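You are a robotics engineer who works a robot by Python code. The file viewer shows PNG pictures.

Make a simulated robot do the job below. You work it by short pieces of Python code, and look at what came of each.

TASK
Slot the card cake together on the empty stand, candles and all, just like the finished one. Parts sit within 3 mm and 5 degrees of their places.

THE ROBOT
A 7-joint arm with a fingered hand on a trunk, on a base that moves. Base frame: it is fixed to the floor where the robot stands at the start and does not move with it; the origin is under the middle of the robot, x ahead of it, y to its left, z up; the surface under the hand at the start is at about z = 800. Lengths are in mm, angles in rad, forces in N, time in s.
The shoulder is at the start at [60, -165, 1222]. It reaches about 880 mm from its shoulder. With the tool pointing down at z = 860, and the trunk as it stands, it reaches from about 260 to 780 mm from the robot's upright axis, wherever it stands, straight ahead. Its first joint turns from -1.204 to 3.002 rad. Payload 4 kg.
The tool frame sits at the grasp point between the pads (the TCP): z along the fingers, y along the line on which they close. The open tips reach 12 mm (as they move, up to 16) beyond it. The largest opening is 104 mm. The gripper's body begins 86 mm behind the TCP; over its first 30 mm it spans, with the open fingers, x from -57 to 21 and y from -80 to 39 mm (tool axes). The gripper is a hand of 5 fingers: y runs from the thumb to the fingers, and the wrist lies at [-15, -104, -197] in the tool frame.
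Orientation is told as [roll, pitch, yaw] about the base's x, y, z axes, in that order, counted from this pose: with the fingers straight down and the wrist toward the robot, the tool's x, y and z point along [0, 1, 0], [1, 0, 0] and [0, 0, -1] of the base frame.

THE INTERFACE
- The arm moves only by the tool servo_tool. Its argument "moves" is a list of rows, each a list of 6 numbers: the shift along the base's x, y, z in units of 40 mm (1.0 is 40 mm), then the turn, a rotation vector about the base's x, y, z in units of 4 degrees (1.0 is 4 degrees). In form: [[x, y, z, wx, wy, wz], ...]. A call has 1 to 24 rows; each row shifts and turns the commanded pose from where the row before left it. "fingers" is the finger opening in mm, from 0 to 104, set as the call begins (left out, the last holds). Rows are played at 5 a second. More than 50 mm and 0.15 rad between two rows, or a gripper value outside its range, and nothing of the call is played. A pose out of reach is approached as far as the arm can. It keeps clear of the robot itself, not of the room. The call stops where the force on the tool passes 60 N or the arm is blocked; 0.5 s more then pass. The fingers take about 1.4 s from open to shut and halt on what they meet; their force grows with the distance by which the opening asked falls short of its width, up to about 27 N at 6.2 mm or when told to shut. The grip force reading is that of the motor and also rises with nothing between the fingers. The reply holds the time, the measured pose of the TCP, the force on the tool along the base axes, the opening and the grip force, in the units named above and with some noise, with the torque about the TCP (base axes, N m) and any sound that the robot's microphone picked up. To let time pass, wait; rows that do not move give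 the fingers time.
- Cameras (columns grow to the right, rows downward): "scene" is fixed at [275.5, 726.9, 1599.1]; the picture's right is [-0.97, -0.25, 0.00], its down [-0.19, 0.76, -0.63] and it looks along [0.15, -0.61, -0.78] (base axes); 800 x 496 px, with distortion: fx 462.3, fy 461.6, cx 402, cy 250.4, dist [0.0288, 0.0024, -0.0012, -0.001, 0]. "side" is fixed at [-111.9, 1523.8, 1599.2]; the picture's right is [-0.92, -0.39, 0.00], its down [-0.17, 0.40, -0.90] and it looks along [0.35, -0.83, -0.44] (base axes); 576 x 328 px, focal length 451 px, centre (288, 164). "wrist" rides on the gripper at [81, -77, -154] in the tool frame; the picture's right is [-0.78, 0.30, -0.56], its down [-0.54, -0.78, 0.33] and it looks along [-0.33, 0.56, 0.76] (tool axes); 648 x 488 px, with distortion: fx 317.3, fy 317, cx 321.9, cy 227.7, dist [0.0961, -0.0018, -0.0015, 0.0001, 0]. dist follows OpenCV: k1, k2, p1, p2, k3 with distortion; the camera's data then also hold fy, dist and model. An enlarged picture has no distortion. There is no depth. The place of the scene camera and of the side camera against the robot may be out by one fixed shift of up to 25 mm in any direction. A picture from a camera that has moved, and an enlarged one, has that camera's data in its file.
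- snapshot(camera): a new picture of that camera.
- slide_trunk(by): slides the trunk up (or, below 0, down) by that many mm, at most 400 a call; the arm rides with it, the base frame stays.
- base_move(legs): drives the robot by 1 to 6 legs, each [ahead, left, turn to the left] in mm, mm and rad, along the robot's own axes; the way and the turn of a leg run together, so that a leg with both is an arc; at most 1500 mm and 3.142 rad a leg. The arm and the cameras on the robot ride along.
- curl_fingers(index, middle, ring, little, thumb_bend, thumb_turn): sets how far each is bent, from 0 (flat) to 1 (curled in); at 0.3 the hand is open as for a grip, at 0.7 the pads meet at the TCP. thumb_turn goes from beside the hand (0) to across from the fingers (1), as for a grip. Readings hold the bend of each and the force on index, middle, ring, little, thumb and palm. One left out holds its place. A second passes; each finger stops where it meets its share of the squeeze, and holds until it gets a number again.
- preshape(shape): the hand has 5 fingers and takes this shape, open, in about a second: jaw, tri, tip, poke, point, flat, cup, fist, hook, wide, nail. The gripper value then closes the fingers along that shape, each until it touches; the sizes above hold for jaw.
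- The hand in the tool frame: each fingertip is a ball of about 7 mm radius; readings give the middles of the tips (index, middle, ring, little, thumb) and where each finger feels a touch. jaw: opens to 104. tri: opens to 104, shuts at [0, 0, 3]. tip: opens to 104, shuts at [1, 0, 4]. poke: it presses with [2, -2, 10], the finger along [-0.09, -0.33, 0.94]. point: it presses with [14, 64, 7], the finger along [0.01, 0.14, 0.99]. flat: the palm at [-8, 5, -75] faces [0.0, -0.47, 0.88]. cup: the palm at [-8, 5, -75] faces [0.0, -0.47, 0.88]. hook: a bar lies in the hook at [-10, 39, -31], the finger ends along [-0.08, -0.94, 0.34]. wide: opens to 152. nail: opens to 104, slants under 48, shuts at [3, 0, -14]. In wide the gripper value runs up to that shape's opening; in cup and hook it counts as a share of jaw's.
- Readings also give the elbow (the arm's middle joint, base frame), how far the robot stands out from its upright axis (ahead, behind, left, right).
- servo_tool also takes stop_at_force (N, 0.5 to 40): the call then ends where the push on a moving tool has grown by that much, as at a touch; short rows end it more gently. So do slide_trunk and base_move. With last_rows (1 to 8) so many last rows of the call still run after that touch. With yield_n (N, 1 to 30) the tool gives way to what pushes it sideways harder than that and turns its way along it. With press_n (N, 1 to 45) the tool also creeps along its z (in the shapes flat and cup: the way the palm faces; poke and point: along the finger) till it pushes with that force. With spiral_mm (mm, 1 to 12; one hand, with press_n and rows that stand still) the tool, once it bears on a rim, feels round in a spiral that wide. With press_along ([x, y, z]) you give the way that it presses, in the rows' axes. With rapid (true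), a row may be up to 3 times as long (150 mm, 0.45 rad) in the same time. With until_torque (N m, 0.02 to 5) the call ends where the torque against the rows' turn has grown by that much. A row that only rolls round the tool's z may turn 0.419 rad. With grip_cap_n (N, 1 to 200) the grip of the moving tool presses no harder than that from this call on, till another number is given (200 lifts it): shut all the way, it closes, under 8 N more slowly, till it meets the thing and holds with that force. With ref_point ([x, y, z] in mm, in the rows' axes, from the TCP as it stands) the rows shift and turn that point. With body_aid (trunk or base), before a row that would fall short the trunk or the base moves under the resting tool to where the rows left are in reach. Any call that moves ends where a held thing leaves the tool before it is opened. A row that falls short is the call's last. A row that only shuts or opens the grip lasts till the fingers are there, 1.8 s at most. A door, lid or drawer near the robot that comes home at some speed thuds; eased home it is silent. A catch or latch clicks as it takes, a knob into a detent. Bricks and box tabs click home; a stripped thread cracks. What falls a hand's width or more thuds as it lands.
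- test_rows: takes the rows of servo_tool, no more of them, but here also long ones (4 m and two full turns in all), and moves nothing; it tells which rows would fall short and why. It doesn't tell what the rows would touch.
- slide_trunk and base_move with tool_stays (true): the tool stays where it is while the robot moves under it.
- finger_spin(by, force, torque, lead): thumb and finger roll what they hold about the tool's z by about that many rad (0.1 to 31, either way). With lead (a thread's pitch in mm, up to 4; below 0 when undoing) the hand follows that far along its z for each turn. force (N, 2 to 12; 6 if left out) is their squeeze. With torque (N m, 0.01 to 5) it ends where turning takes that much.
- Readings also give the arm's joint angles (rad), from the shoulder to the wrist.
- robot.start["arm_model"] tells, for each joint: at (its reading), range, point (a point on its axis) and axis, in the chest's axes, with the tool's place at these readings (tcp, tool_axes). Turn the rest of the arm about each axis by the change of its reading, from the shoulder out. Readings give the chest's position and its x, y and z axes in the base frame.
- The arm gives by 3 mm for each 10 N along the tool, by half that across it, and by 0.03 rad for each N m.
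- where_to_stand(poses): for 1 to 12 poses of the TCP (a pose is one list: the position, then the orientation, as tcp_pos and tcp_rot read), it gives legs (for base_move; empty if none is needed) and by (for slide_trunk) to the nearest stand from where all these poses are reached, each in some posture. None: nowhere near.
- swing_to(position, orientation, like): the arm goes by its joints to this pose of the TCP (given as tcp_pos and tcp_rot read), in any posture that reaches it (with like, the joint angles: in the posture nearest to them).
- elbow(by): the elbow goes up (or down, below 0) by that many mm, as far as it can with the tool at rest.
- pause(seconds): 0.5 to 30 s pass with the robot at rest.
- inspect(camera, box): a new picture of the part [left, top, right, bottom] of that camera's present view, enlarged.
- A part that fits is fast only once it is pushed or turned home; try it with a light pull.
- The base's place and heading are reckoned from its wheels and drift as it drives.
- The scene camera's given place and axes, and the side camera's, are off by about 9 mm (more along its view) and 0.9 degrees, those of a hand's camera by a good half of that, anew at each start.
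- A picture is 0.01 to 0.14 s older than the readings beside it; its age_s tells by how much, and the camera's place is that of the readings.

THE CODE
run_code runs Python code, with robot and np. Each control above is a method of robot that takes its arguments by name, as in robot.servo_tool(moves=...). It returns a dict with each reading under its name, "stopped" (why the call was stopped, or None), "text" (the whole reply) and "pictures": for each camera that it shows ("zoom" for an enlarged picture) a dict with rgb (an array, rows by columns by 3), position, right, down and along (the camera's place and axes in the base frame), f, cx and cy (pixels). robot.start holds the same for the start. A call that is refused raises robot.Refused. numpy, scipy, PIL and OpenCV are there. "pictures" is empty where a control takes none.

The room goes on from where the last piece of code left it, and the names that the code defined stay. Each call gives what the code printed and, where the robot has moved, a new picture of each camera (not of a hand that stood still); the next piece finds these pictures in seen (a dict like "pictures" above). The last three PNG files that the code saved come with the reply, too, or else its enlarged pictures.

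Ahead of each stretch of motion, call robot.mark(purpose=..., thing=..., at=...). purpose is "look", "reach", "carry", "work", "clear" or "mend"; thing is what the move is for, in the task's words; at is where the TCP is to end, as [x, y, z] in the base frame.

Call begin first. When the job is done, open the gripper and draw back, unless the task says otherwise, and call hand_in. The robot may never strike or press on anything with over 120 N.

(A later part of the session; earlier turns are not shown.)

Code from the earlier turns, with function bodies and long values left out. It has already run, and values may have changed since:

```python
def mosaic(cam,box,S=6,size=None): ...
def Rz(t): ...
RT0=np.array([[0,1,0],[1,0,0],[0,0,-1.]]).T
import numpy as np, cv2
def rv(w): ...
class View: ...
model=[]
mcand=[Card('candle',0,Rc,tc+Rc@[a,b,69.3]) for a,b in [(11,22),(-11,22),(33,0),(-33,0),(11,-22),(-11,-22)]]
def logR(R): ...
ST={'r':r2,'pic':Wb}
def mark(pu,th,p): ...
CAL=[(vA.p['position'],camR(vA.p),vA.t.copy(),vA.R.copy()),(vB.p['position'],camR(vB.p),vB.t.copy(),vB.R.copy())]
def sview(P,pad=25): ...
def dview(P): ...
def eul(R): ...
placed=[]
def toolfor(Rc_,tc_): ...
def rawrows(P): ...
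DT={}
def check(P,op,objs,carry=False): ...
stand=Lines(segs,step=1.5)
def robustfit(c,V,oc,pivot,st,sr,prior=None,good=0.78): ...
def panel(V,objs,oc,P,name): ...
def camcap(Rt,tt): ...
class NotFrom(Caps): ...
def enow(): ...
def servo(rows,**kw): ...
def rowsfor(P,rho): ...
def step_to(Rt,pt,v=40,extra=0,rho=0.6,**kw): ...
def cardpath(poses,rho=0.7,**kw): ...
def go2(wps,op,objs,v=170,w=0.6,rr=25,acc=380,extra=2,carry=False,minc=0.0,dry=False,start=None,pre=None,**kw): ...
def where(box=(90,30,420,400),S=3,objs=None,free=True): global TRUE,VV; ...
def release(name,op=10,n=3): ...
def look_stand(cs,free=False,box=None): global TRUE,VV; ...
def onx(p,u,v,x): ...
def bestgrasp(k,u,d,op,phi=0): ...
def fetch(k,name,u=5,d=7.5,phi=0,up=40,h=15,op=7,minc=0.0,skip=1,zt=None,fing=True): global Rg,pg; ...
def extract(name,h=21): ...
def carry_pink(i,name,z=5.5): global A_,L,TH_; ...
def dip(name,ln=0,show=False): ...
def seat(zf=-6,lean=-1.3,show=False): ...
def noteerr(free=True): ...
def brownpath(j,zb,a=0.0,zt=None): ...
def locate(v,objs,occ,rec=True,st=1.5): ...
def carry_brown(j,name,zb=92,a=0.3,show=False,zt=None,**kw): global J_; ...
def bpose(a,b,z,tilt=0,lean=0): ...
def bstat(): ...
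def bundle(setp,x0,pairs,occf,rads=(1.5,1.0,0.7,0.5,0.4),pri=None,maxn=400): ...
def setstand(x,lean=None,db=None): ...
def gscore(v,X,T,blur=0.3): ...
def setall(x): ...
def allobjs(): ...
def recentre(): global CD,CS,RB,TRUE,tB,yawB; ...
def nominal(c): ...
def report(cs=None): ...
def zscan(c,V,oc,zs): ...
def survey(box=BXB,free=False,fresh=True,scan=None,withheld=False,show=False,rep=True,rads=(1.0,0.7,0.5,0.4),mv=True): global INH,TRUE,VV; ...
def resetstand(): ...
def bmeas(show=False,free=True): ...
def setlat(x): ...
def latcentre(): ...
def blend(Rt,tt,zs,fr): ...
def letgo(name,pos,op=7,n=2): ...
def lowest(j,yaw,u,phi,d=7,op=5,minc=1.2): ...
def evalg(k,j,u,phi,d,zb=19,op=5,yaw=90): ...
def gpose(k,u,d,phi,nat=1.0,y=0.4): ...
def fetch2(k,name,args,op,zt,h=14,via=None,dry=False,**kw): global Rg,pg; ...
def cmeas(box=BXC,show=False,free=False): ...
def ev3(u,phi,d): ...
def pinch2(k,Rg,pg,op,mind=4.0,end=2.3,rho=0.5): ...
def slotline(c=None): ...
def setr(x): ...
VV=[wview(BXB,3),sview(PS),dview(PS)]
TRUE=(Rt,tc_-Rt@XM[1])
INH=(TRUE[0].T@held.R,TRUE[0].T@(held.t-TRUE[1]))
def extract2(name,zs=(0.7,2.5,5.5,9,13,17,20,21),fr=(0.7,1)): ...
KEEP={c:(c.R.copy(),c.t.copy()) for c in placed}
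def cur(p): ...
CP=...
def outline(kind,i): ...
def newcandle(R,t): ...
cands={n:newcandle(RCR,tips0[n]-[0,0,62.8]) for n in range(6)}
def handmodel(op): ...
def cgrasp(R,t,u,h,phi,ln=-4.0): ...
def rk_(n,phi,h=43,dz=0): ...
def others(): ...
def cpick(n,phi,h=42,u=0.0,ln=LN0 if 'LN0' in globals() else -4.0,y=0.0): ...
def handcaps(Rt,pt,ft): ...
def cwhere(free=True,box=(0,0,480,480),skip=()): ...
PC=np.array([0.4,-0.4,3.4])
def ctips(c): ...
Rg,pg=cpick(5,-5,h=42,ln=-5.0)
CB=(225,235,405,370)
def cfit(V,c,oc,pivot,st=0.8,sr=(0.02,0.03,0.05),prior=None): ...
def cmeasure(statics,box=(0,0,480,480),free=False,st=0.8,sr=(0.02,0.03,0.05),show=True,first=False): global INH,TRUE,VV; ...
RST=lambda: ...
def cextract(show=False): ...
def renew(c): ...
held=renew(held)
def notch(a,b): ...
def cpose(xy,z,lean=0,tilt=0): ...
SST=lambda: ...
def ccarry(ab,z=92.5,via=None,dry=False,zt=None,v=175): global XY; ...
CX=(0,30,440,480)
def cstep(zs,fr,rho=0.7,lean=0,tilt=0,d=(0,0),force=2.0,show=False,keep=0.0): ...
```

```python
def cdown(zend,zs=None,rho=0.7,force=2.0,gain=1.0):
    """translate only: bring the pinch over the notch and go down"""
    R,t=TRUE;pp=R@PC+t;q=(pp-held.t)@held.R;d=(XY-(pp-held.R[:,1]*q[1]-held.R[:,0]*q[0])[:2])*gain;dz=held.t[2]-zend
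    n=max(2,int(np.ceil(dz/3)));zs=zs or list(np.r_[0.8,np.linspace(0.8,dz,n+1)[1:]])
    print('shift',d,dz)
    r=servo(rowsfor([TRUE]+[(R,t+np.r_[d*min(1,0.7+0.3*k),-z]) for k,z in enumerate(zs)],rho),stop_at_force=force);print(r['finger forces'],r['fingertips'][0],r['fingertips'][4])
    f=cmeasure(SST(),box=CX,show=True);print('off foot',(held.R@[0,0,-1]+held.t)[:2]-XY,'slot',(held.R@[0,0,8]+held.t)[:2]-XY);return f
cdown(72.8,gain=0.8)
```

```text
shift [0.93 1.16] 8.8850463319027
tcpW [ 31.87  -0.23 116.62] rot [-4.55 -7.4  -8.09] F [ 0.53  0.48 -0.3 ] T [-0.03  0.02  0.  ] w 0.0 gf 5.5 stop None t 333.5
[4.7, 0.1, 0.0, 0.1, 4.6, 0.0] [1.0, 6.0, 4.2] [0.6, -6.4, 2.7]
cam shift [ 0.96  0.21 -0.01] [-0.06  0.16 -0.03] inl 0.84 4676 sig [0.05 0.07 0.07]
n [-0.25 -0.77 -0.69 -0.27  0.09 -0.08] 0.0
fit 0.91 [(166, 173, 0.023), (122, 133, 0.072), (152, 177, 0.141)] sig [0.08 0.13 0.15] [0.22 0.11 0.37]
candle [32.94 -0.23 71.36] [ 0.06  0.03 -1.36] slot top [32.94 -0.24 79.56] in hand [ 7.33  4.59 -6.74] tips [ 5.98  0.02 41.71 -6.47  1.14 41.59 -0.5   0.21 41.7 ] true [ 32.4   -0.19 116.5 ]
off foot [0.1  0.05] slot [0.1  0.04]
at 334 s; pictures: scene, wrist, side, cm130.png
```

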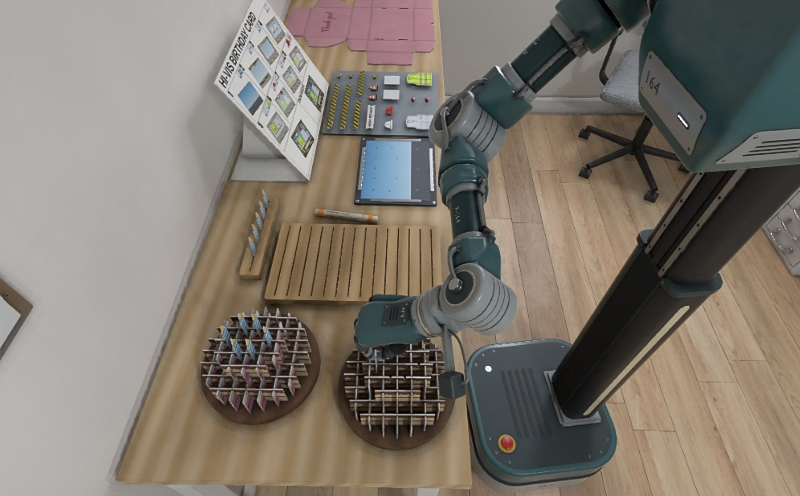

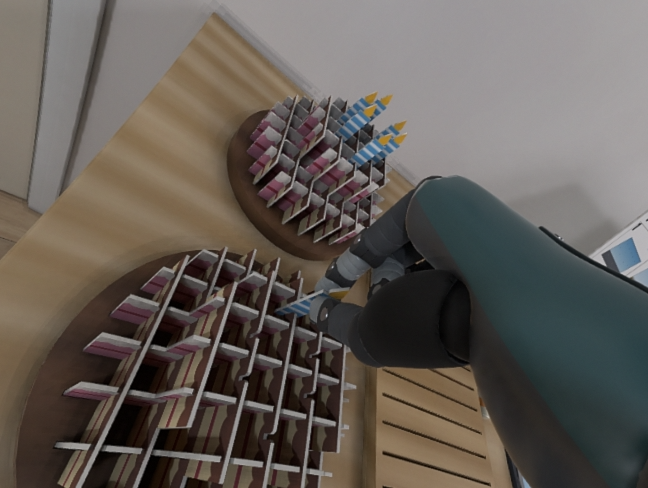

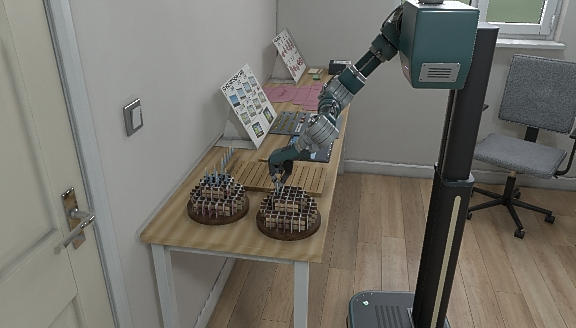

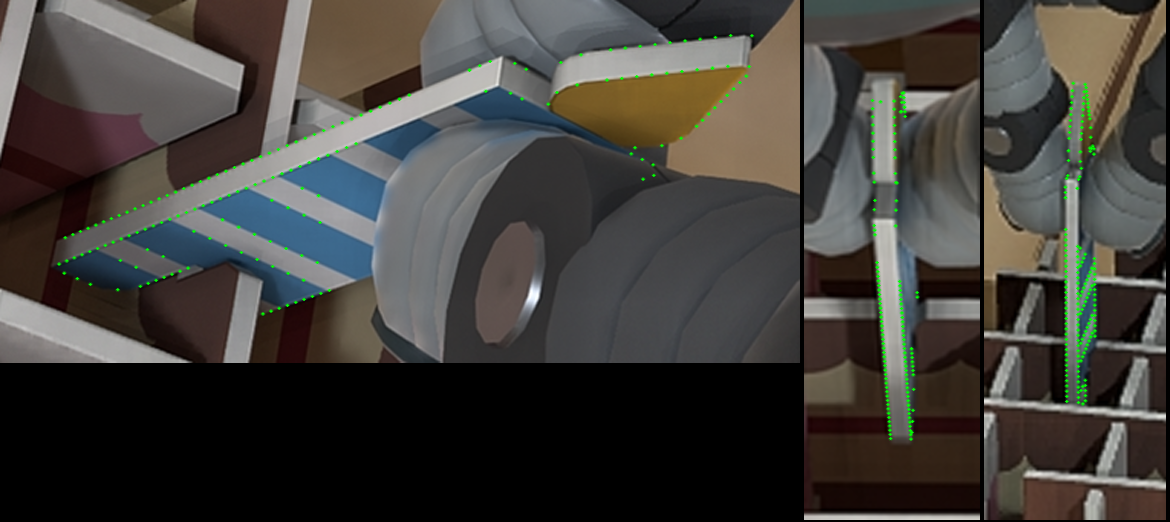

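```python
def cletgo(ab,op=8,home=True):
    if home:
        R,t=TRUE;dz=held.t[2]-68.9
        if dz>0.5: r=servo(rawrows([TRUE,(R,t-[0,0,dz*0.6]),(R,t-[0,0,dz])]),stop_at_force=2.0);print(r['finger forces'])
    letgo('candle',ab,op=op);held.zmin=None
def ccheck(c,show=True,free=False):
    global TRUE,VV
    where(CX,objs=[stand]+model+[p for p in placed if p is not c]+mcand,free=free);v=VV[0]
    P=np.vstack(c.lines());VV=[View(mosaic('wrist',list(CB),S=6),v.R.copy(),v.t.copy()),sview(P),dview(P)];VV[2].wt=0.5
    oc=others()+[handcaps(*TRUE,ST['r']['fingertips']),NotFrom(camcap(*TRUE),v.t)];out=[]
    for R_,t_ in ((c.R.copy(),c.t.copy()),cpose(notch(*c.pos),68.8)):
        c.R,c.t=R_,t_;f=cfit(VV,c,oc,c.t+[0,0,10],0.7,(0.02,0.02,0.03));out.append((f[0],c.R.copy(),c.t.copy()))
    f,c.R,c.t=max(out,key=lambda o:o[0]);print('fit',round(f,2));report([c]);print('tips',ctips(c).ravel())
    if show: panel(VV,[c],oc,P,'cc%d.png'%len(CAL))
cletgo((33,0));ccheck(held)
```

```text
tcpW [ 32.42  -0.64 112.48] rot [-4.65 -7.19 -8.05] F [-0.44  0.73  0.9 ] T [-0.    0.03  0.03] w 0.0 gf 5.1 stop None t 334.2
[4.6, 0.1, 0.0, 0.0, 4.7, 0.1]
tcpW [ 32.33  -0.38 112.64] rot [-4.62 -7.2  -8.03] F [ 0.15  0.17 -0.2 ] T [ 0.04  0.06 -0.02] w 5.1 gf 0.1 stop None t 336.2
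[  1.2  10.6   4.9  -8.9  -3.4 -48.   -0.2 -10.9   2.9] [0.0, 0.0, 0.0, 0.0, 0.0, 0.0] []
cam shift [0.09 0.11 1.4 ] [ 0.05 -0.04 -0.06] inl 0.84 4609 sig [0.05 0.07 0.07]
true [ 32.41  -0.24 114.02] [-4.57 -7.24 -8.09]
n [-0.23 -0.81 -0.72 -0.22  0.09 -0.06] 0.0
fit 0.92
candle (33, 0) d [-0.1 -0.4 -0.1] rot [-0.1 -0.  -2.9]
tips [ 10.68  -0.06  41.67 -10.93   0.57  40.93  -0.44   0.22  41.77]
at 336 s; pictures: scene, wrist, side, t0.png, cc131.png
```

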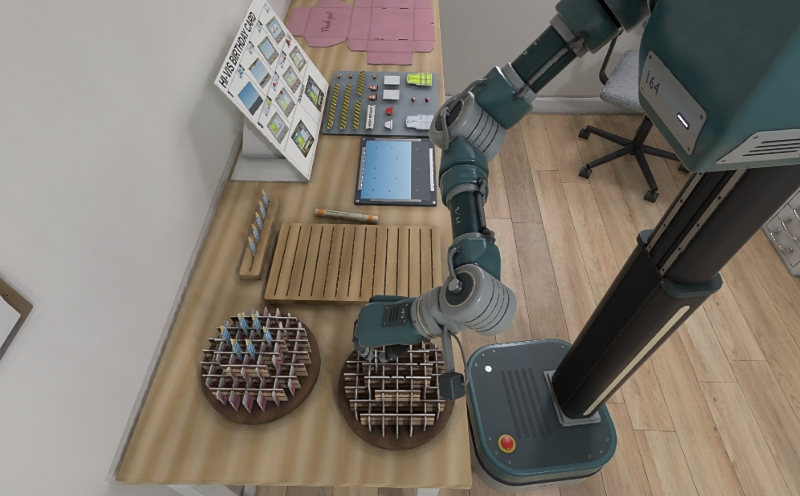

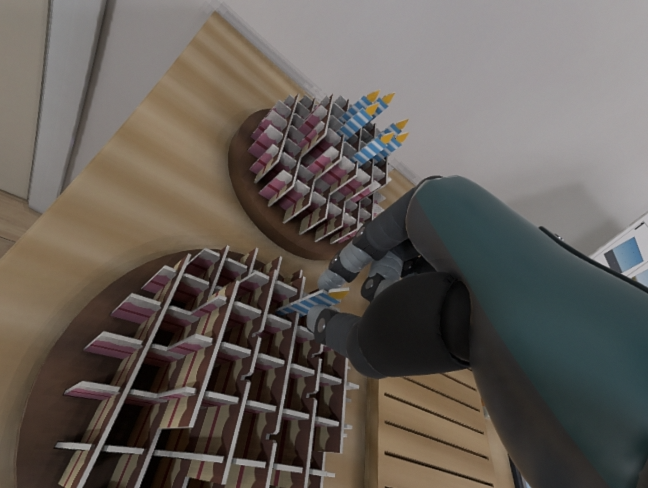

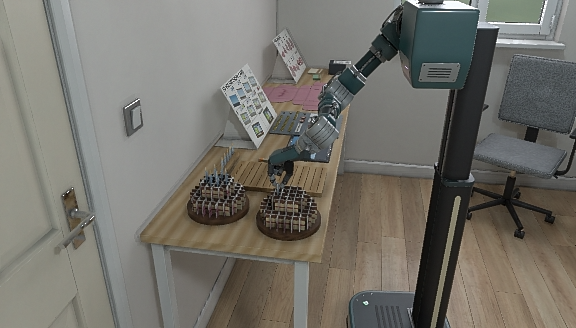

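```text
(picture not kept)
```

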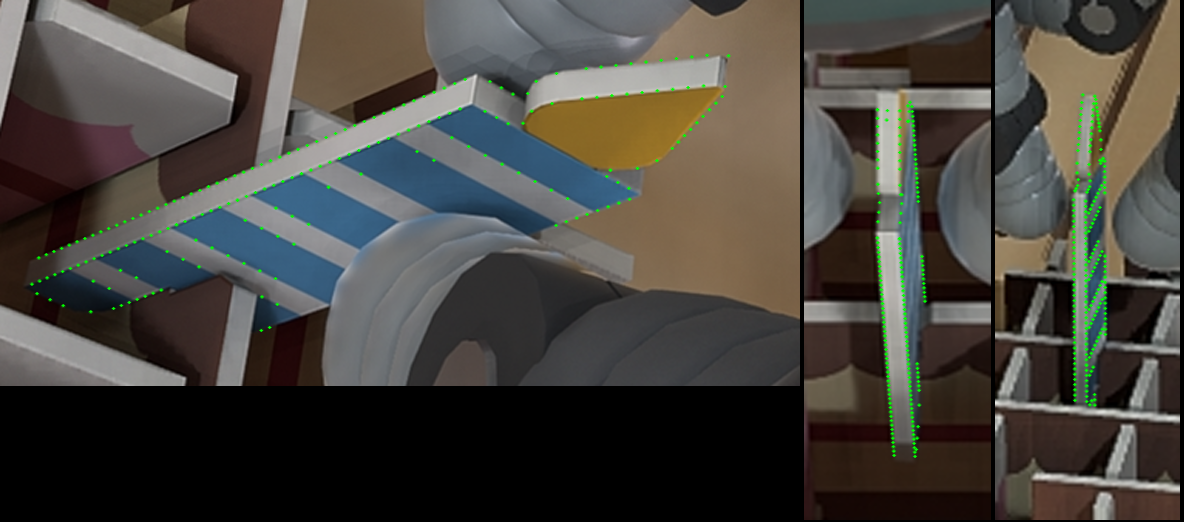

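```python
def cfetch(n,phi,h=42,u=0.0,up=(0,0,36),op=8,hov=27,dry=False,setop=False,zt=None):
    global Rg,pg,CN
    CN=(n,phi,h,u);Rg,pg=cpick(n,phi,h=h,u=u,ln=-5.0);R,t=TRUE;t1=t+up
    wps=[(R,t1),(rv(logR(Rg@R.T)*0.4)@R,np.array([95,-150,zt or t1[2]+6])),(Rg,np.array([pg[0]-14,pg[1]+8,112])),(Rg,pg+[0,0,hov])]
    P=go2(wps,op,others(),rr=[8,60,30],v=190,dry=True);cl=[check(P[i:i+2],op,others())[0] for i in range(len(P)-1)];print(cl)
    if dry: return
    mark('reach','candle',pg);r=go2(wps,op,others(),rr=[8,60,30],v=190,minc=0.8,**({'fingers':op} if setop else {}))
    cwhere();print('err',TRUE[1]-pg-[0,0,hov],eul(TRUE[0]@Rg.T),r['fingertips'][0],r['fingertips'][4])
cfetch(4,-5,dry=True)
```

```text
rows 16 clear (2.2, 'th3', ('candle', 0, [33.0, -0.0]), [33.0, -1.0, 131.0]) aim [ 299.17 -291.33   60.16] [-5.05 -4.94 -1.11]
[2.3, 2.2, 6.6, 31.5, 65.4, 93.7, 99, 99, 99, 99, 96.5, 66.1, 40.7, 19.6, 7.7, 3.6]
at 336 s; pictures: none, as the robot has not moved
```

```python
def cpinch(maxe=2.6):
    global held
    n=CN[0];c=cands[n]
    r=step_to(Rg,pg,v=45,stop_at_force=2.5,rho=0.5);cwhere(free=False);T=ctips(c);print('err',TRUE[1]-pg,T.ravel())
    e=T[2]-[0,CN[3],CN[2]]
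    if np.abs(e).max()>maxe or r['stopped']: print('NOT GOOD');return False
    d=-(c.R@(e*[0.85,0.8,0.6]));R,t=TRUE
    rows=(rawrows([TRUE,(R,t+d)]) if np.linalg.norm(d)>0.7 else [])+[[0]*6]*3
    r=servo(rows,fingers=0,grip_cap_n=5);print(r['fingertips'][0],r['fingertips'][4],r['finger forces'])
    held=cands.pop(n);f=cmeasure(RST(),first=True,show=False);return f>0.7 and r['finger forces'][4]>3 and abs(eul(held.R)[1])<4
cfetch(4,-5,up=(0,-5,40))
ok=cpinch();print(ok)
```

```text
rows 16 clear (2.2, 'th3', ('candle', 0, [33.0, -0.0]), [32.0, -2.0, 131.0]) aim [ 299.17 -291.33   60.16] [-5.05 -4.94 -1.11]
[2.3, 2.2, 8.5, 33.7, 67.6, 96.7, 99, 99, 99, 99, 97.4, 66.5, 40.9, 19.6, 7.7, 3.6]
rows 16 clear (2.2, 'th3', ('candle', 0, [33.0, -0.0]), [32.0, -2.0, 131.0]) aim [ 299.17 -291.33   60.16] [-5.05 -4.94 -1.11]
tcpW [ 298.94 -290.79   58.34] rot [-4.95 -4.88 -1.33] F [ 0.07 -1.36 -0.8 ] T [ 0.02 -0.    0.01] w 5.1 gf 0.0 stop None t 340.4
cam shift [ 0.65 -2.08  1.22] [0.42 0.33 0.07] inl 0.88 492 sig [0.45 0.69 0.4 ]
true [ 298.92 -291.75   58.37] [-4.53 -4.54 -1.27]
n [-0.25 -0.42 -1.79  0.54  0.38 -0.15] 0.0
err [-0.25 -0.42 -1.79] [ 0.54  0.38 -0.15] [1.2, 10.6, 4.9] [-0.2, -10.9, 2.9]
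step [  0.25   0.42 -25.21] [-0.54 -0.38  0.15]
tcpW [ 298.32 -288.61   34.24] rot [-5.19 -5.14 -1.24] F [-0.32 -0.02 -0.4 ] T [-0.   -0.05 -0.02] w 5.1 gf 0.2 stop None t 342.0
cam shift [ 1.33 -1.73  1.35] [0.35 0.31 0.09] inl 0.87 427 sig [0.37 0.51 0.38]
true [ 299.06 -289.38   34.55] [-4.84 -4.83 -1.15]
n [-0.18  1.81  0.82  0.39  0.23 -0.08] 0.0
err [-0.11  1.95  1.39] [ 10.92   2.71  42.77 -10.67   1.33  43.05  -0.17   1.96  43.39]
tcpW [ 300.17 -291.29   33.64] rot [-5.21 -5.11 -1.29] F [-0.   -0.82  0.3 ] T [-0.02  0.01  0.01] w 0.0 gf 4.9 stop None t 343.2
[2.4, 4.5, 3.6] [0.1, -8.8, 2.0] [5.6, 0.0, 0.0, 0.0, 5.3, 0.1]
cam shift [ 0.3  -1.32  0.84] [0.41 0.39 0.11] inl 0.79 277 sig [0.67 0.57 0.56]
n [ 0.39  1.3   0.33  0.43  0.32 -0.11] 0.0
fit 0.92 [(106, 110, 0.021), (110, 119, 0.068), (100, 113, 0.19)] sig [0.15 0.26 0.29] [0.32 0.17 0.58]
candle [ 299.09 -291.47  -12.17] [ 0.27 -2.14 -0.83] slot top [ 298.78 -291.51   -3.98] in hand [ 2.63  5.06 -0.25] tips [ 7.02  2.31 41.74 -6.35  0.19 42.92  2.11  0.35 41.89] true [ 299.75 -291.46   33.21]
True
at 343 s; pictures: scene, wrist, side, t0.png, t1.png
```

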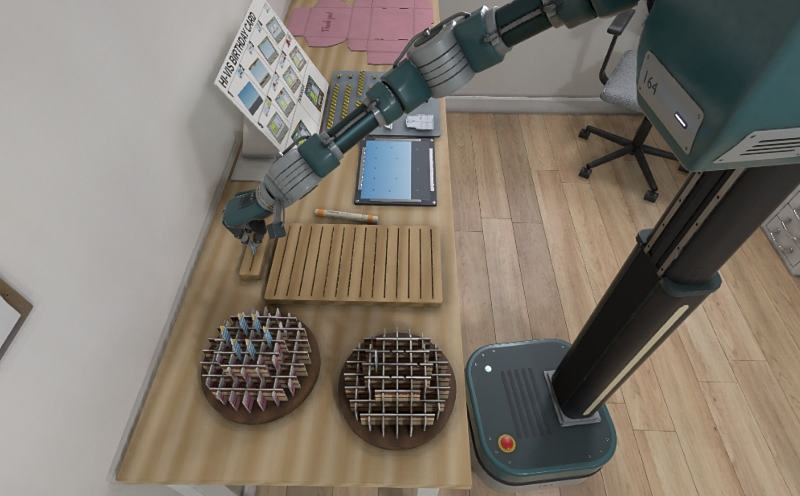

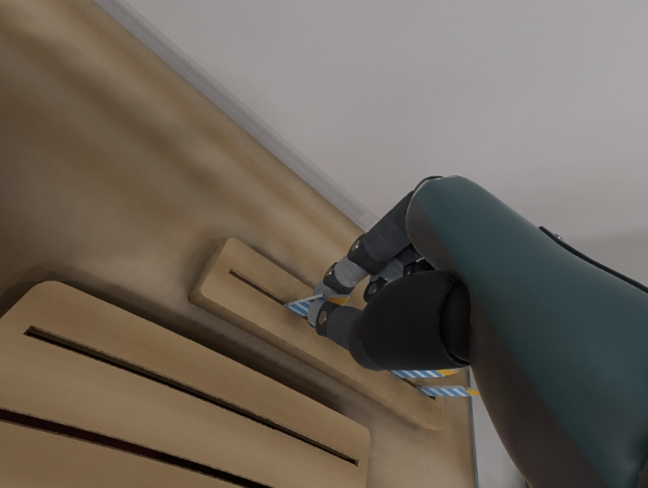

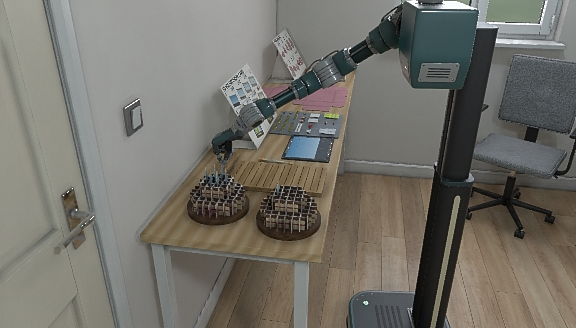

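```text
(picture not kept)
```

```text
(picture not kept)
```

```python
ok=cextract();print(ok)
if ok and abs(eul(INH[0]@RT0)[0]-5)<6 and abs(eul(INH[0]@RT0)[2]+5)<8: ccarry((11,-22),z=92)
```

```text
tcpW [ 300.31 -292.54   52.78] rot [-5.17 -5.16 -1.31] F [0.44 0.92 0.3 ] T [0.   0.02 0.01] w 0.0 gf 5.2 stop None t 344.9
[5.1, 0.0, 0.0, 0.0, 5.2, 0.1] [2.4, 4.5, 3.6] [0.3, -8.3, 2.6]
cam shift [0.51 0.12 0.69] [0.24 0.15 0.07] inl 0.82 320 sig [0.92 0.77 0.61]
n [ 0.35  1.    0.97  0.3   0.04 -0.17] 0.0
fit 0.72 [(133, 186, 0.039), (140, 196, 0.1), (148, 202, 0.227)] sig [0.14 0.21 0.32] [0.44 0.27 0.34]
candle [ 299.04 -292.6     5.01] [-1.71 -0.88  4.99] slot top [ 298.9  -292.36   13.2 ] in hand [ 3.89  3.45 -6.26] tips [ 7.26  0.92 44.41 -5.73  0.27 44.62  2.17 -0.53 44.38] true [ 300.6  -291.76   52.85]
True
rows 17 clear (6.4, 'card', ('brown', 1, [-0.0, -22.0]), [13.0, -23.0, 140.0]) aim [ 13.19 -22.83 139.81] [-3.46 -3.89 -6.56]
tcpW [ 12.76 -24.26 141.01] rot [-3.58 -4.13 -6.36] F [-0.7  -0.75  0.  ] T [ 0.01 -0.02  0.02] w 0.0 gf 5.2 stop None t 348.9
[6.4, 0.0, 0.1, 0.0, 6.4, 0.0] [ 10.9  -22.07]
cam shift [-0.56  0.67 -0.29] [-0.03 -0.02 -0.1 ] inl 0.85 5899 sig [0.04 0.06 0.05]
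n [-1.12 -0.94  0.98 -0.17 -0.25  0.11] 0.0
fit 0.71 [(119, 179, 0.028), (107, 156, 0.037), (129, 168, 0.144)] sig [0.06 0.13 0.24] [0.33 0.14 0.3 ]
candle [ 11.14 -22.83  94.49] [ 0.42 -2.09  2.37] slot top [ 10.85 -22.89 102.68] in hand [ 2.02  4.23 -8.74] tips [ 5.53  0.44 42.84 -6.    0.63 43.19  2.35 -0.49 42.82] true [ 12.08 -23.78 140.79]
at 349 s; pictures: scene, wrist, side, t0.png, cm136.png
```

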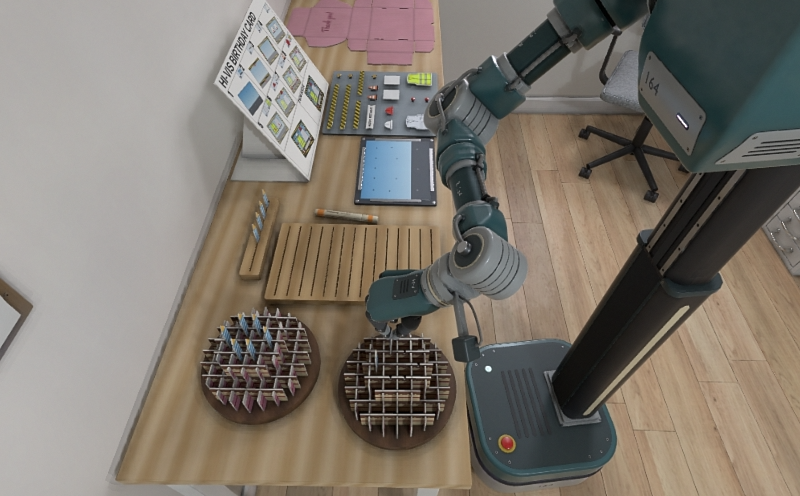

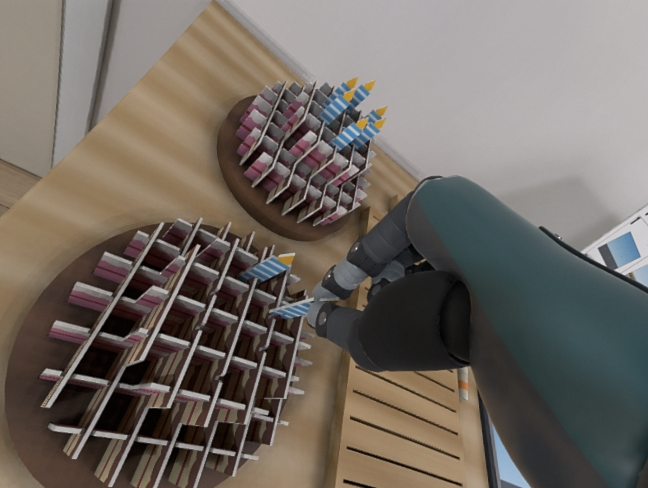

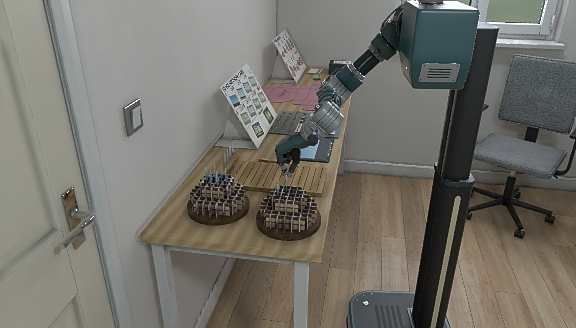

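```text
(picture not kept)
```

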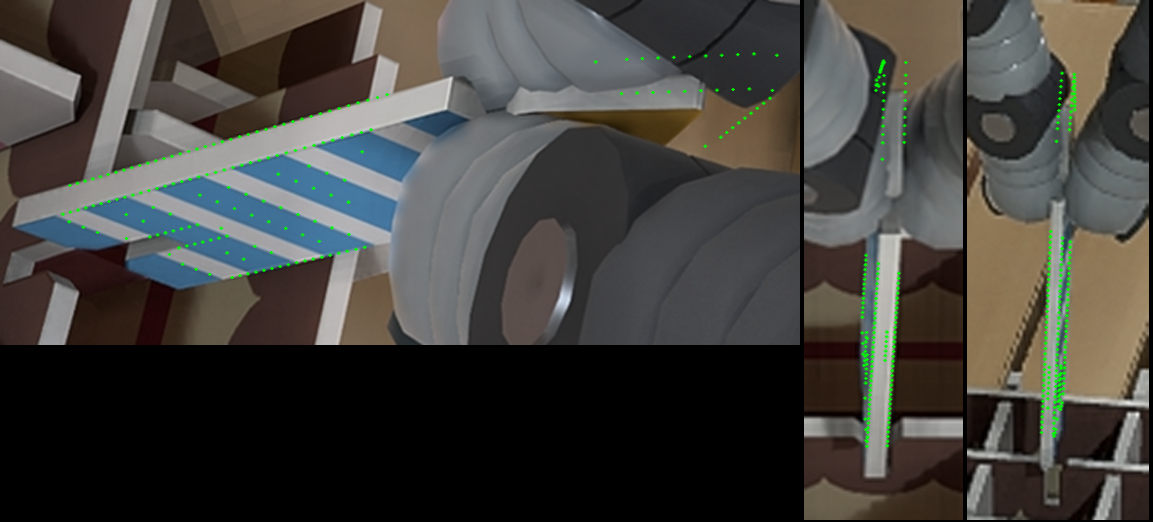

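```python
print(ST['r']['fingertips'][0],ST['r']['fingertips'][4],ST['r'].get('touch'))
def cfit(V,c,oc,pivot,st=0.8,sr=(0.02,0.03,0.05),prior=None):
    R0,t0=c.R.copy(),c.t.copy();out=[]
    for dz in (0,-3,-6,-9,-13,3):
        c.R,c.t=R0.copy(),t0+R0[:,2]*dz
        f=robustfit(c,V,oc,pivot,st,list(sr),prior=prior,good=0.8);out.append((f,c.R.copy(),c.t.copy()))
        if f[0]>0.84: break
    f,c.R,c.t=max(out,key=lambda o:o[0][0]);return f
CAL.pop();cmeasure(SST(),box=CX,show=True)
```

```text
[1.8, 2.6, 3.4] [0.2, -8.8, 2.7] [[1.0, -1.8, 3.3], None, None, None, [1.1, -1.9, 3.2]]
cam shift [-0.51  0.62 -0.27] [-0.02 -0.02 -0.09] inl 0.85 5902 sig [0.04 0.06 0.05]
n [-0.98 -0.82  0.86 -0.15 -0.22  0.09] 0.0
fit 0.89 [(179, 188, 0.015), (129, 154, 0.043), (148, 168, 0.124)] sig [0.06 0.12 0.17] [0.27 0.12 0.26]
candle [ 11.35 -22.74  88.83] [ 0.47 -2.15  2.23] slot top [ 11.05 -22.81  97.03] in hand [ 1.97  4.28 -8.6 ] tips [ 5.57  0.45 48.49 -5.95  0.62 48.85  2.4  -0.48 48.47] true [ 12.08 -23.78 140.79]
at 349 s; pictures: cm136.png
```

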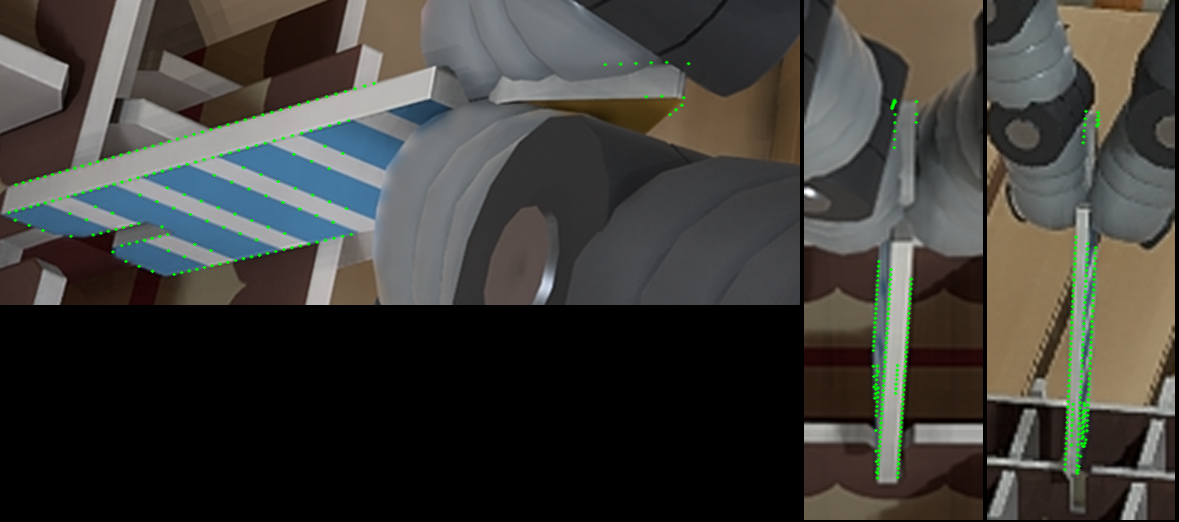

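```python
def cgo(zs,fr,lean=0,tilt=0,yaw=1.5,rho=0.7,force=2.0,show=False,d=(0,0)):
    Rc_=Rz(np.radians(yaw))@rv([np.radians(tilt),np.radians(lean),0]);tc_=np.r_[XY+np.array(d)-(Rc_@[0,0,4])[:2],0]
    r=cardpath(blend(Rc_,tc_,zs,fr),rho=rho,stop_at_force=force);print(r['finger forces'],r['fingertips'][0],r['fingertips'][4])
    f=cmeasure(SST(),box=CX,show=show);print('off foot',(held.R@[0,0,-1]+held.t)[:2]-XY,'slot',(held.R@[0,0,8]+held.t)[:2]-XY);return f
cgo([88.3,86,83,80,77.5,75.5],[0.7,1],lean=-0.8,tilt=0.3,yaw=2.0,rho=0.7,show=True)
```

```text
total [  0.82   0.86 -13.36] [-0.18  1.35 -0.22]
tcpW [ 13.08 -22.97 127.65] rot [-3.69 -2.91 -6.83] F [-0.87  0.22  1.5 ] T [-0.02 -0.01  0.  ] w 0.0 gf 5.4 stop None t 350.5
[6.4, 0.0, 0.0, 0.0, 6.4, 0.1] [1.8, 2.6, 3.4] [0.2, -8.8, 2.7]
cam shift [ 0.64  0.4  -0.7 ] [ 0.02  0.12 -0.08] inl 0.84 5697 sig [0.04 0.06 0.05]
n [-0.3  -0.28 -0.05  0.1  -0.16 -0.21] 0.0
fit 0.9 [(153, 171, 0.021), (124, 133, 0.066), (110, 127, 0.152)] sig [0.06 0.14 0.19] [0.35 0.13 0.29]
candle [ 11.03 -21.63  74.97] [ 0.55 -0.42  1.46] slot top [ 10.97 -21.71  83.17] in hand [ 2.36  4.29 -8.34] tips [ 5.57  0.58 48.4  -5.96  0.69 48.69  2.4  -0.37 48.36] true [ 13.29 -22.62 126.78]
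off foot [0.14 0.45] slot [0.08 0.36]
at 351 s; pictures: scene, wrist, side, cm137.png
```

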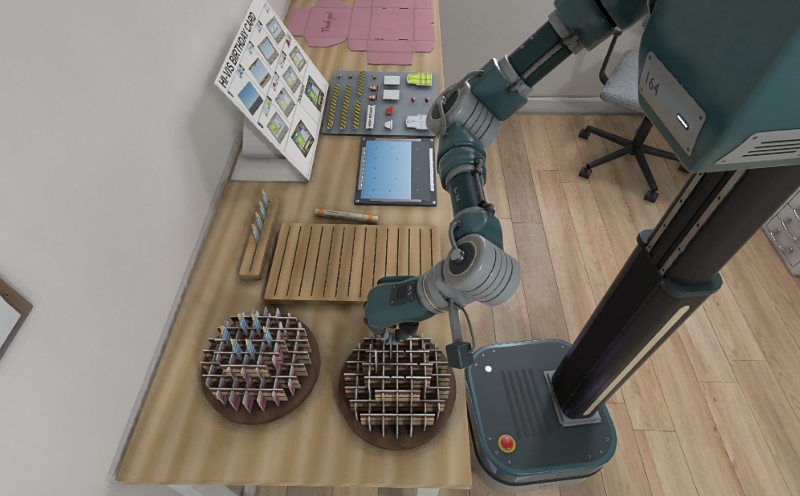

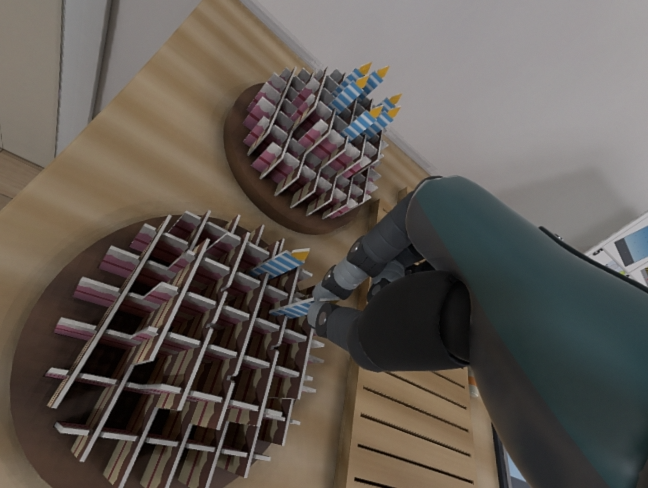

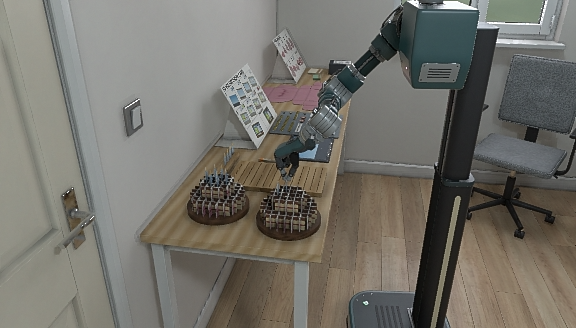

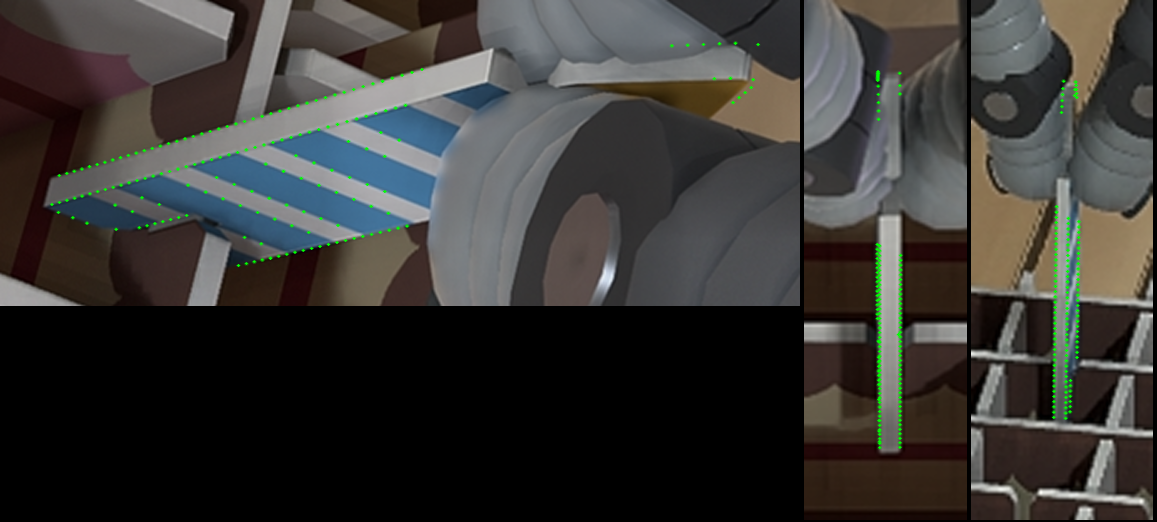

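```python
R,t=TRUE
r=servo(rawrows([TRUE]+[(R,t+[0.2,-0.2,-z]) for z in (2.5,4.7,5.9)]),stop_at_force=2.0);print(r['finger forces'])
cletgo((11,-22),op=12,home=False);ccheck(held)
```

```text
tcpW [ 14.19 -22.95 120.  ] rot [-3.69 -2.88 -6.88] F [-0.48  0.12  1.9 ] T [-0.03  0.02  0.02] w 0.0 gf 5.3 stop stopped in row 3: the force on the tool changed by as much as was asked; the commanded pose now lies on the row's line, as far along as the tool got t 352.7
[6.6, 0.0, 0.0, 0.0, 6.8, 0.0]
tcpW [ 14.2  -23.17 119.74] rot [-3.7  -2.9  -6.89] F [-0.19  0.87 -0.2 ] T [ 0.02  0.04 -0.03] w 13.6 gf 0.0 stop None t 354.5
[  1.1  13.    4.5  -8.1  -4.1 -47.4  -0.5 -15.3   2.3] [0.0, 0.0, 0.1, 0.0, 0.0, 0.0] []
cam shift [0.53 0.06 0.43] [ 0.03  0.08 -0.03] inl 0.82 5606 sig [0.04 0.06 0.05]
true [ 14.48 -23.07 120.03] [-3.68 -2.82 -6.91]
n [ 0.7  -0.52 -0.88  0.09 -0.19 -0.21] 1.0
fit 0.95
candle (11, -22) d [ 0.5 -0.1 -0.2] rot [-0.1 -0.   1.7]
tips [ 16.13  -2.23  47.43 -12.16   0.54  48.23   2.74  -0.86  47.86]
at 354 s; pictures: scene, wrist, side, t0.png, cc138.png
```

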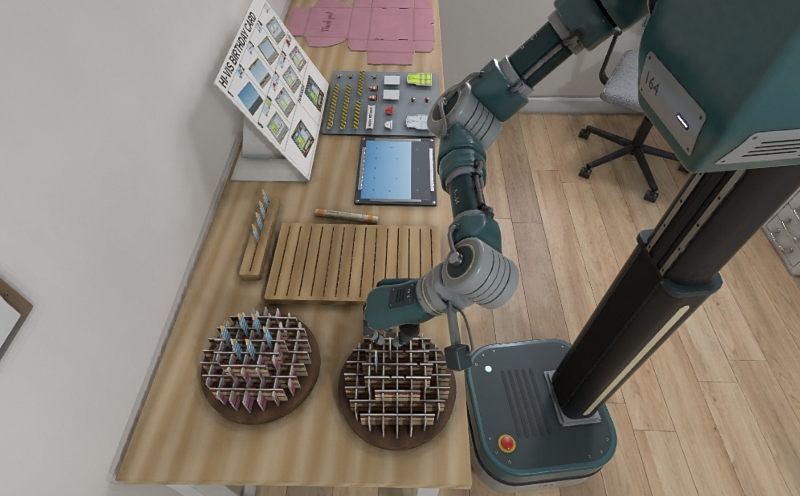

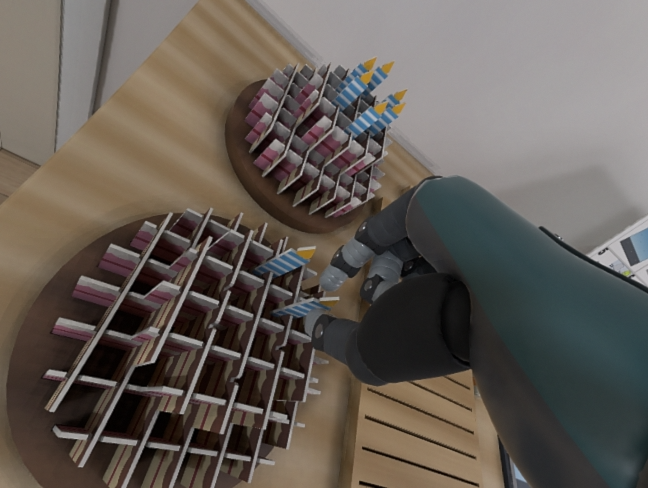

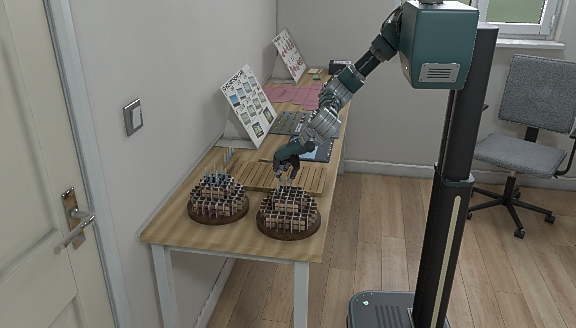

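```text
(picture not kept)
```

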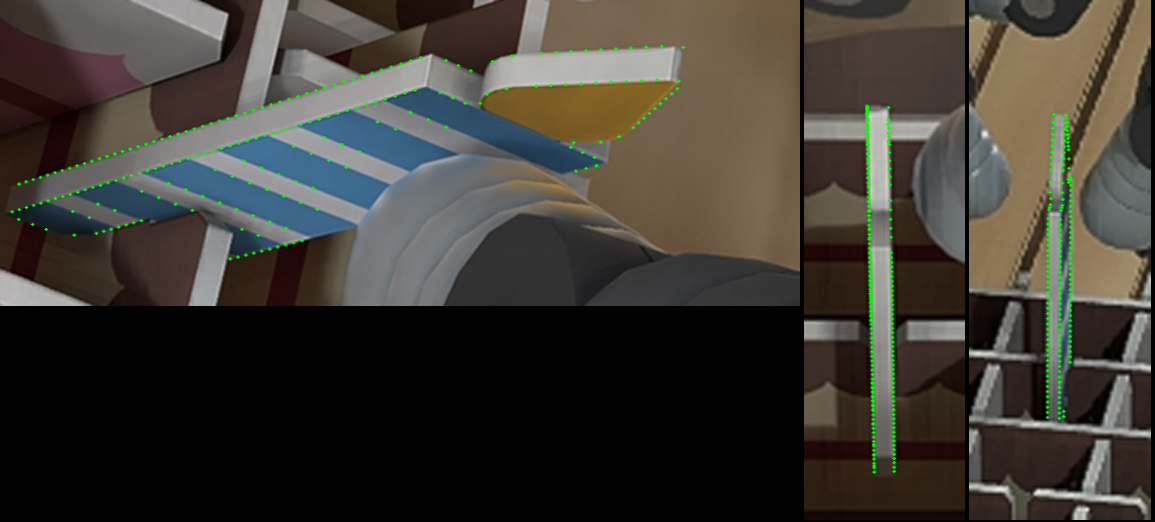

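```python
def cpinch(maxe=2.8,op=None,ao=-0.7):
    global held
    n=CN[0];c=cands[n]
    r=step_to(Rg,pg+[ao,0,0],v=45,stop_at_force=2.5,rho=0.5,**({'fingers':op} if op else {}));cwhere(free=False);T=ctips(c);print('err',TRUE[1]-pg,T.ravel())
    e=T[2]-[ao,CN[3],CN[2]]
    if np.abs(e).max()>maxe or r['stopped']: print('NOT GOOD');return False
    d=-(c.R@(e*[0.85,0.8,0.6]));R,t=TRUE
    rows=(rawrows([TRUE,(R,t+d)]) if np.linalg.norm(d)>0.7 else [])+[[0]*6]*3
    r=servo(rows,fingers=0,grip_cap_n=5);print(r['fingertips'][0],r['fingertips'][4],r['finger forces'])
    held=cands.pop(n);f=cmeasure(RST(),first=True,show=False);return f>0.7 and r['finger forces'][4]>3 and abs(eul(held.R)[1])<4
cfetch(3,-5,h=40,up=(-1.5,-5,36),op=12)
ok=cpinch(op=8);print(ok)
```

```text
rows 16 clear (1.6, 'th3', ('candle', 0, [12.0, -22.0]), [14.0, -24.0, 129.0]) aim [ 298.63 -325.69   57.61] [-5.05 -4.94 -1.11]
[1.6, 1.7, 14.4, 38.9, 73.3, 99, 99, 99, 99, 99, 99, 67.1, 40.7, 19.0, 7.9, 4.7]
rows 16 clear (1.6, 'th3', ('candle', 0, [12.0, -22.0]), [14.0, -24.0, 129.0]) aim [ 298.63 -325.69   57.61] [-5.05 -4.94 -1.11]
tcpW [ 296.55 -327.09   59.31] rot [-5.39 -4.86 -0.85] F [ 0.36 -1.02 -0.3 ] T [ 0.02 -0.   -0.04] w 13.5 gf 0.1 stop None t 358.6
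cam shift [ 0.59 -0.06  0.45] [ 0.22  0.24 -0.07] inl 0.89 553 sig [0.45 0.63 0.37]
true [ 296.44 -326.74   59.03] [-5.18 -4.61 -0.91]
n [-2.19 -1.04  1.42 -0.13  0.34  0.18] 0.5
err [-2.19 -1.05  1.43] [-0.13  0.34  0.18] [1.1, 13.0, 4.5] [-0.5, -15.3, 2.3]
step [  1.49   1.05 -28.43] [ 0.13 -0.34 -0.18]
tcpW [ 297.91 -324.85   32.69] rot [-5.26 -4.76 -0.94] F [-0.24  0.27 -0.1 ] T [-0.02  0.04 -0.05] w 9.2 gf 0.0 stop None t 360.3
cam shift [ 0.21 -0.88  0.38] [0.12 0.11 0.04] inl 0.83 468 sig [0.37 0.57 0.37]
true [ 297.93 -325.4    32.71] [-5.14 -4.66 -0.9 ]
n [-0.55  0.03  2.45 -0.13  0.38  0.23] 0.0
err [-0.7   0.29  2.1 ] [ 10.24   1.08  41.65 -12.19  -0.07  41.16  -0.73   0.26  42.1 ]
tcpW [ 297.22 -326.05   30.15] rot [-5.36 -4.73 -1.03] F [-0.1   0.02  0.4 ] T [0.03 0.04 0.02] w 0.0 gf 5.4 stop None t 361.6
[0.9, 6.4, 4.4] [0.2, -6.2, 3.4] [4.9, 0.0, 0.0, 0.1, 4.6, 0.1]
cam shift [-0.76  0.53 -0.09] [ 0.08 -0.34  0.05] inl 0.73 309 sig [0.56 0.63 0.45]
n [-1.15  0.37  1.41 -0.26 -0.03  0.15] 0.0
fit 0.88 [(98, 106, 0.031), (113, 119, 0.069), (108, 137, 0.255)] sig [0.16 0.28 0.26] [0.36 0.19 0.68]
candle [ 298.99 -326.15  -13.85] [-0.5  -0.91  0.47] slot top [ 298.86 -326.08   -5.65] in hand [ 4.12  4.8  -1.45] tips [ 5.78  0.88 40.3  -6.87  0.55 40.44 -1.08  0.62 40.84] true [ 297.34 -325.28   30.41]
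True
at 362 s; pictures: scene, wrist, side, t0.png, t1.png
```

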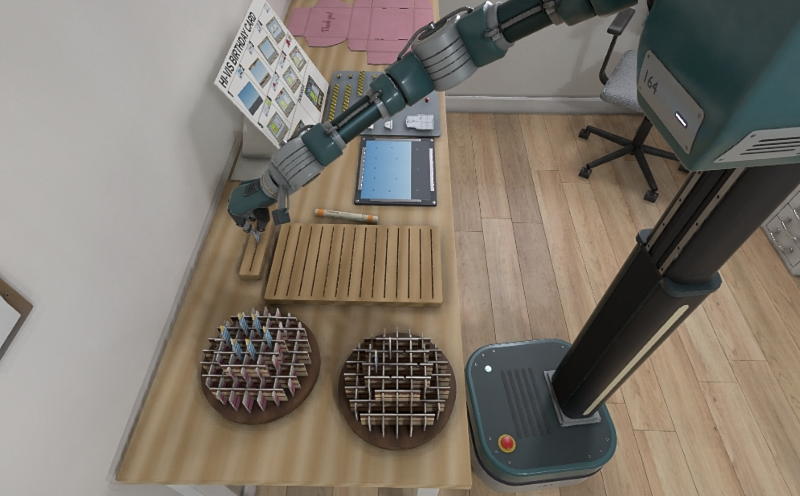

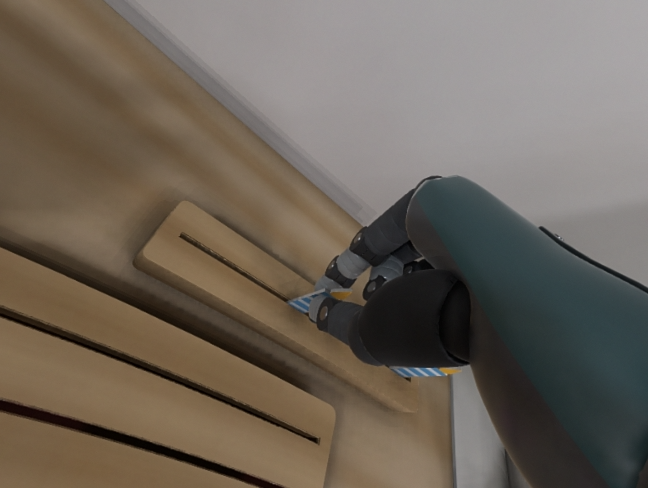

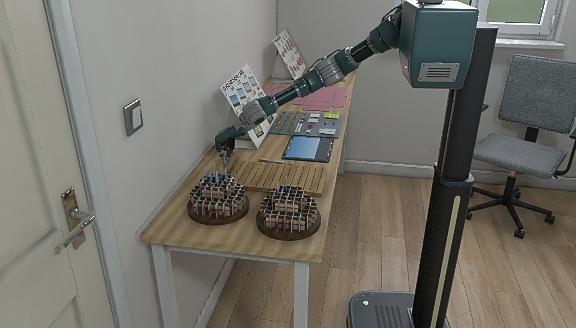

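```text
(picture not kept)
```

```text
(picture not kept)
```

```python
def cvia(ab,z=92,zf=144):
    xy=notch(*ab);Rt,pt=toolfor(*cpose(xy,z));R,t=TRUE;zt=pt[2]+zf-z
    return [(rv(logR(Rt@R.T)*0.7)@R,np.array([105,-140,zt+4])),(Rt,np.array([pt[0]+1,pt[1]+2,zt+2]))]
ok=cextract();print(ok)
if ok:
    via=cvia((11,22));ccarry((11,22),z=92,via=via,dry=True)
```

```text
tcpW [ 297.76 -326.39   50.13] rot [-5.31 -4.81 -1.02] F [-0.56 -0.17  0.2 ] T [-0.01 -0.03 -0.01] w 0.0 gf 5.3 stop None t 363.2
[4.8, 0.0, 0.0, 0.0, 4.8, 0.0] [2.1, 5.6, 3.9] [0.2, -6.2, 3.4]
cam shift [1.3  0.02 0.5 ] [0.17 0.33 0.05] inl 0.8 340 sig [0.82 0.77 0.52]
n [-0.53 -0.24  1.87 -0.12  0.55  0.17] 0.0
fit 0.88 [(184, 193, 0.028), (183, 206, 0.087), (182, 223, 0.193)] sig [0.1  0.15 0.21] [0.21 0.14 0.31]
candle [ 298.29 -326.57    5.51] [-0.56  0.73  2.47] slot top [ 298.39 -326.49   13.71] in hand [ 5.09  4.67 -3.48] tips [ 5.56  1.7  40.83 -6.34  0.53 40.4  -0.56  0.39 40.91] true [ 298.35 -325.89   49.87]
True
rows 20 clear (6.4, 'card', ('brown', 1, [-0.0, 22.0]), [10.0, 22.0, 136.0]) aim [ 10.38  22.16 136.35] [-4.69 -5.08 -3.78]
[18.8, 18.8, 20.2, 39.0, 70.2, 99, 99, 99, 99, 99, 99, 99, 76.6, 46.5, 17.8, 12.9, 18.2, 21.9, 11.5, 6.4]
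at 363 s; pictures: scene, wrist, side, t0.png
```

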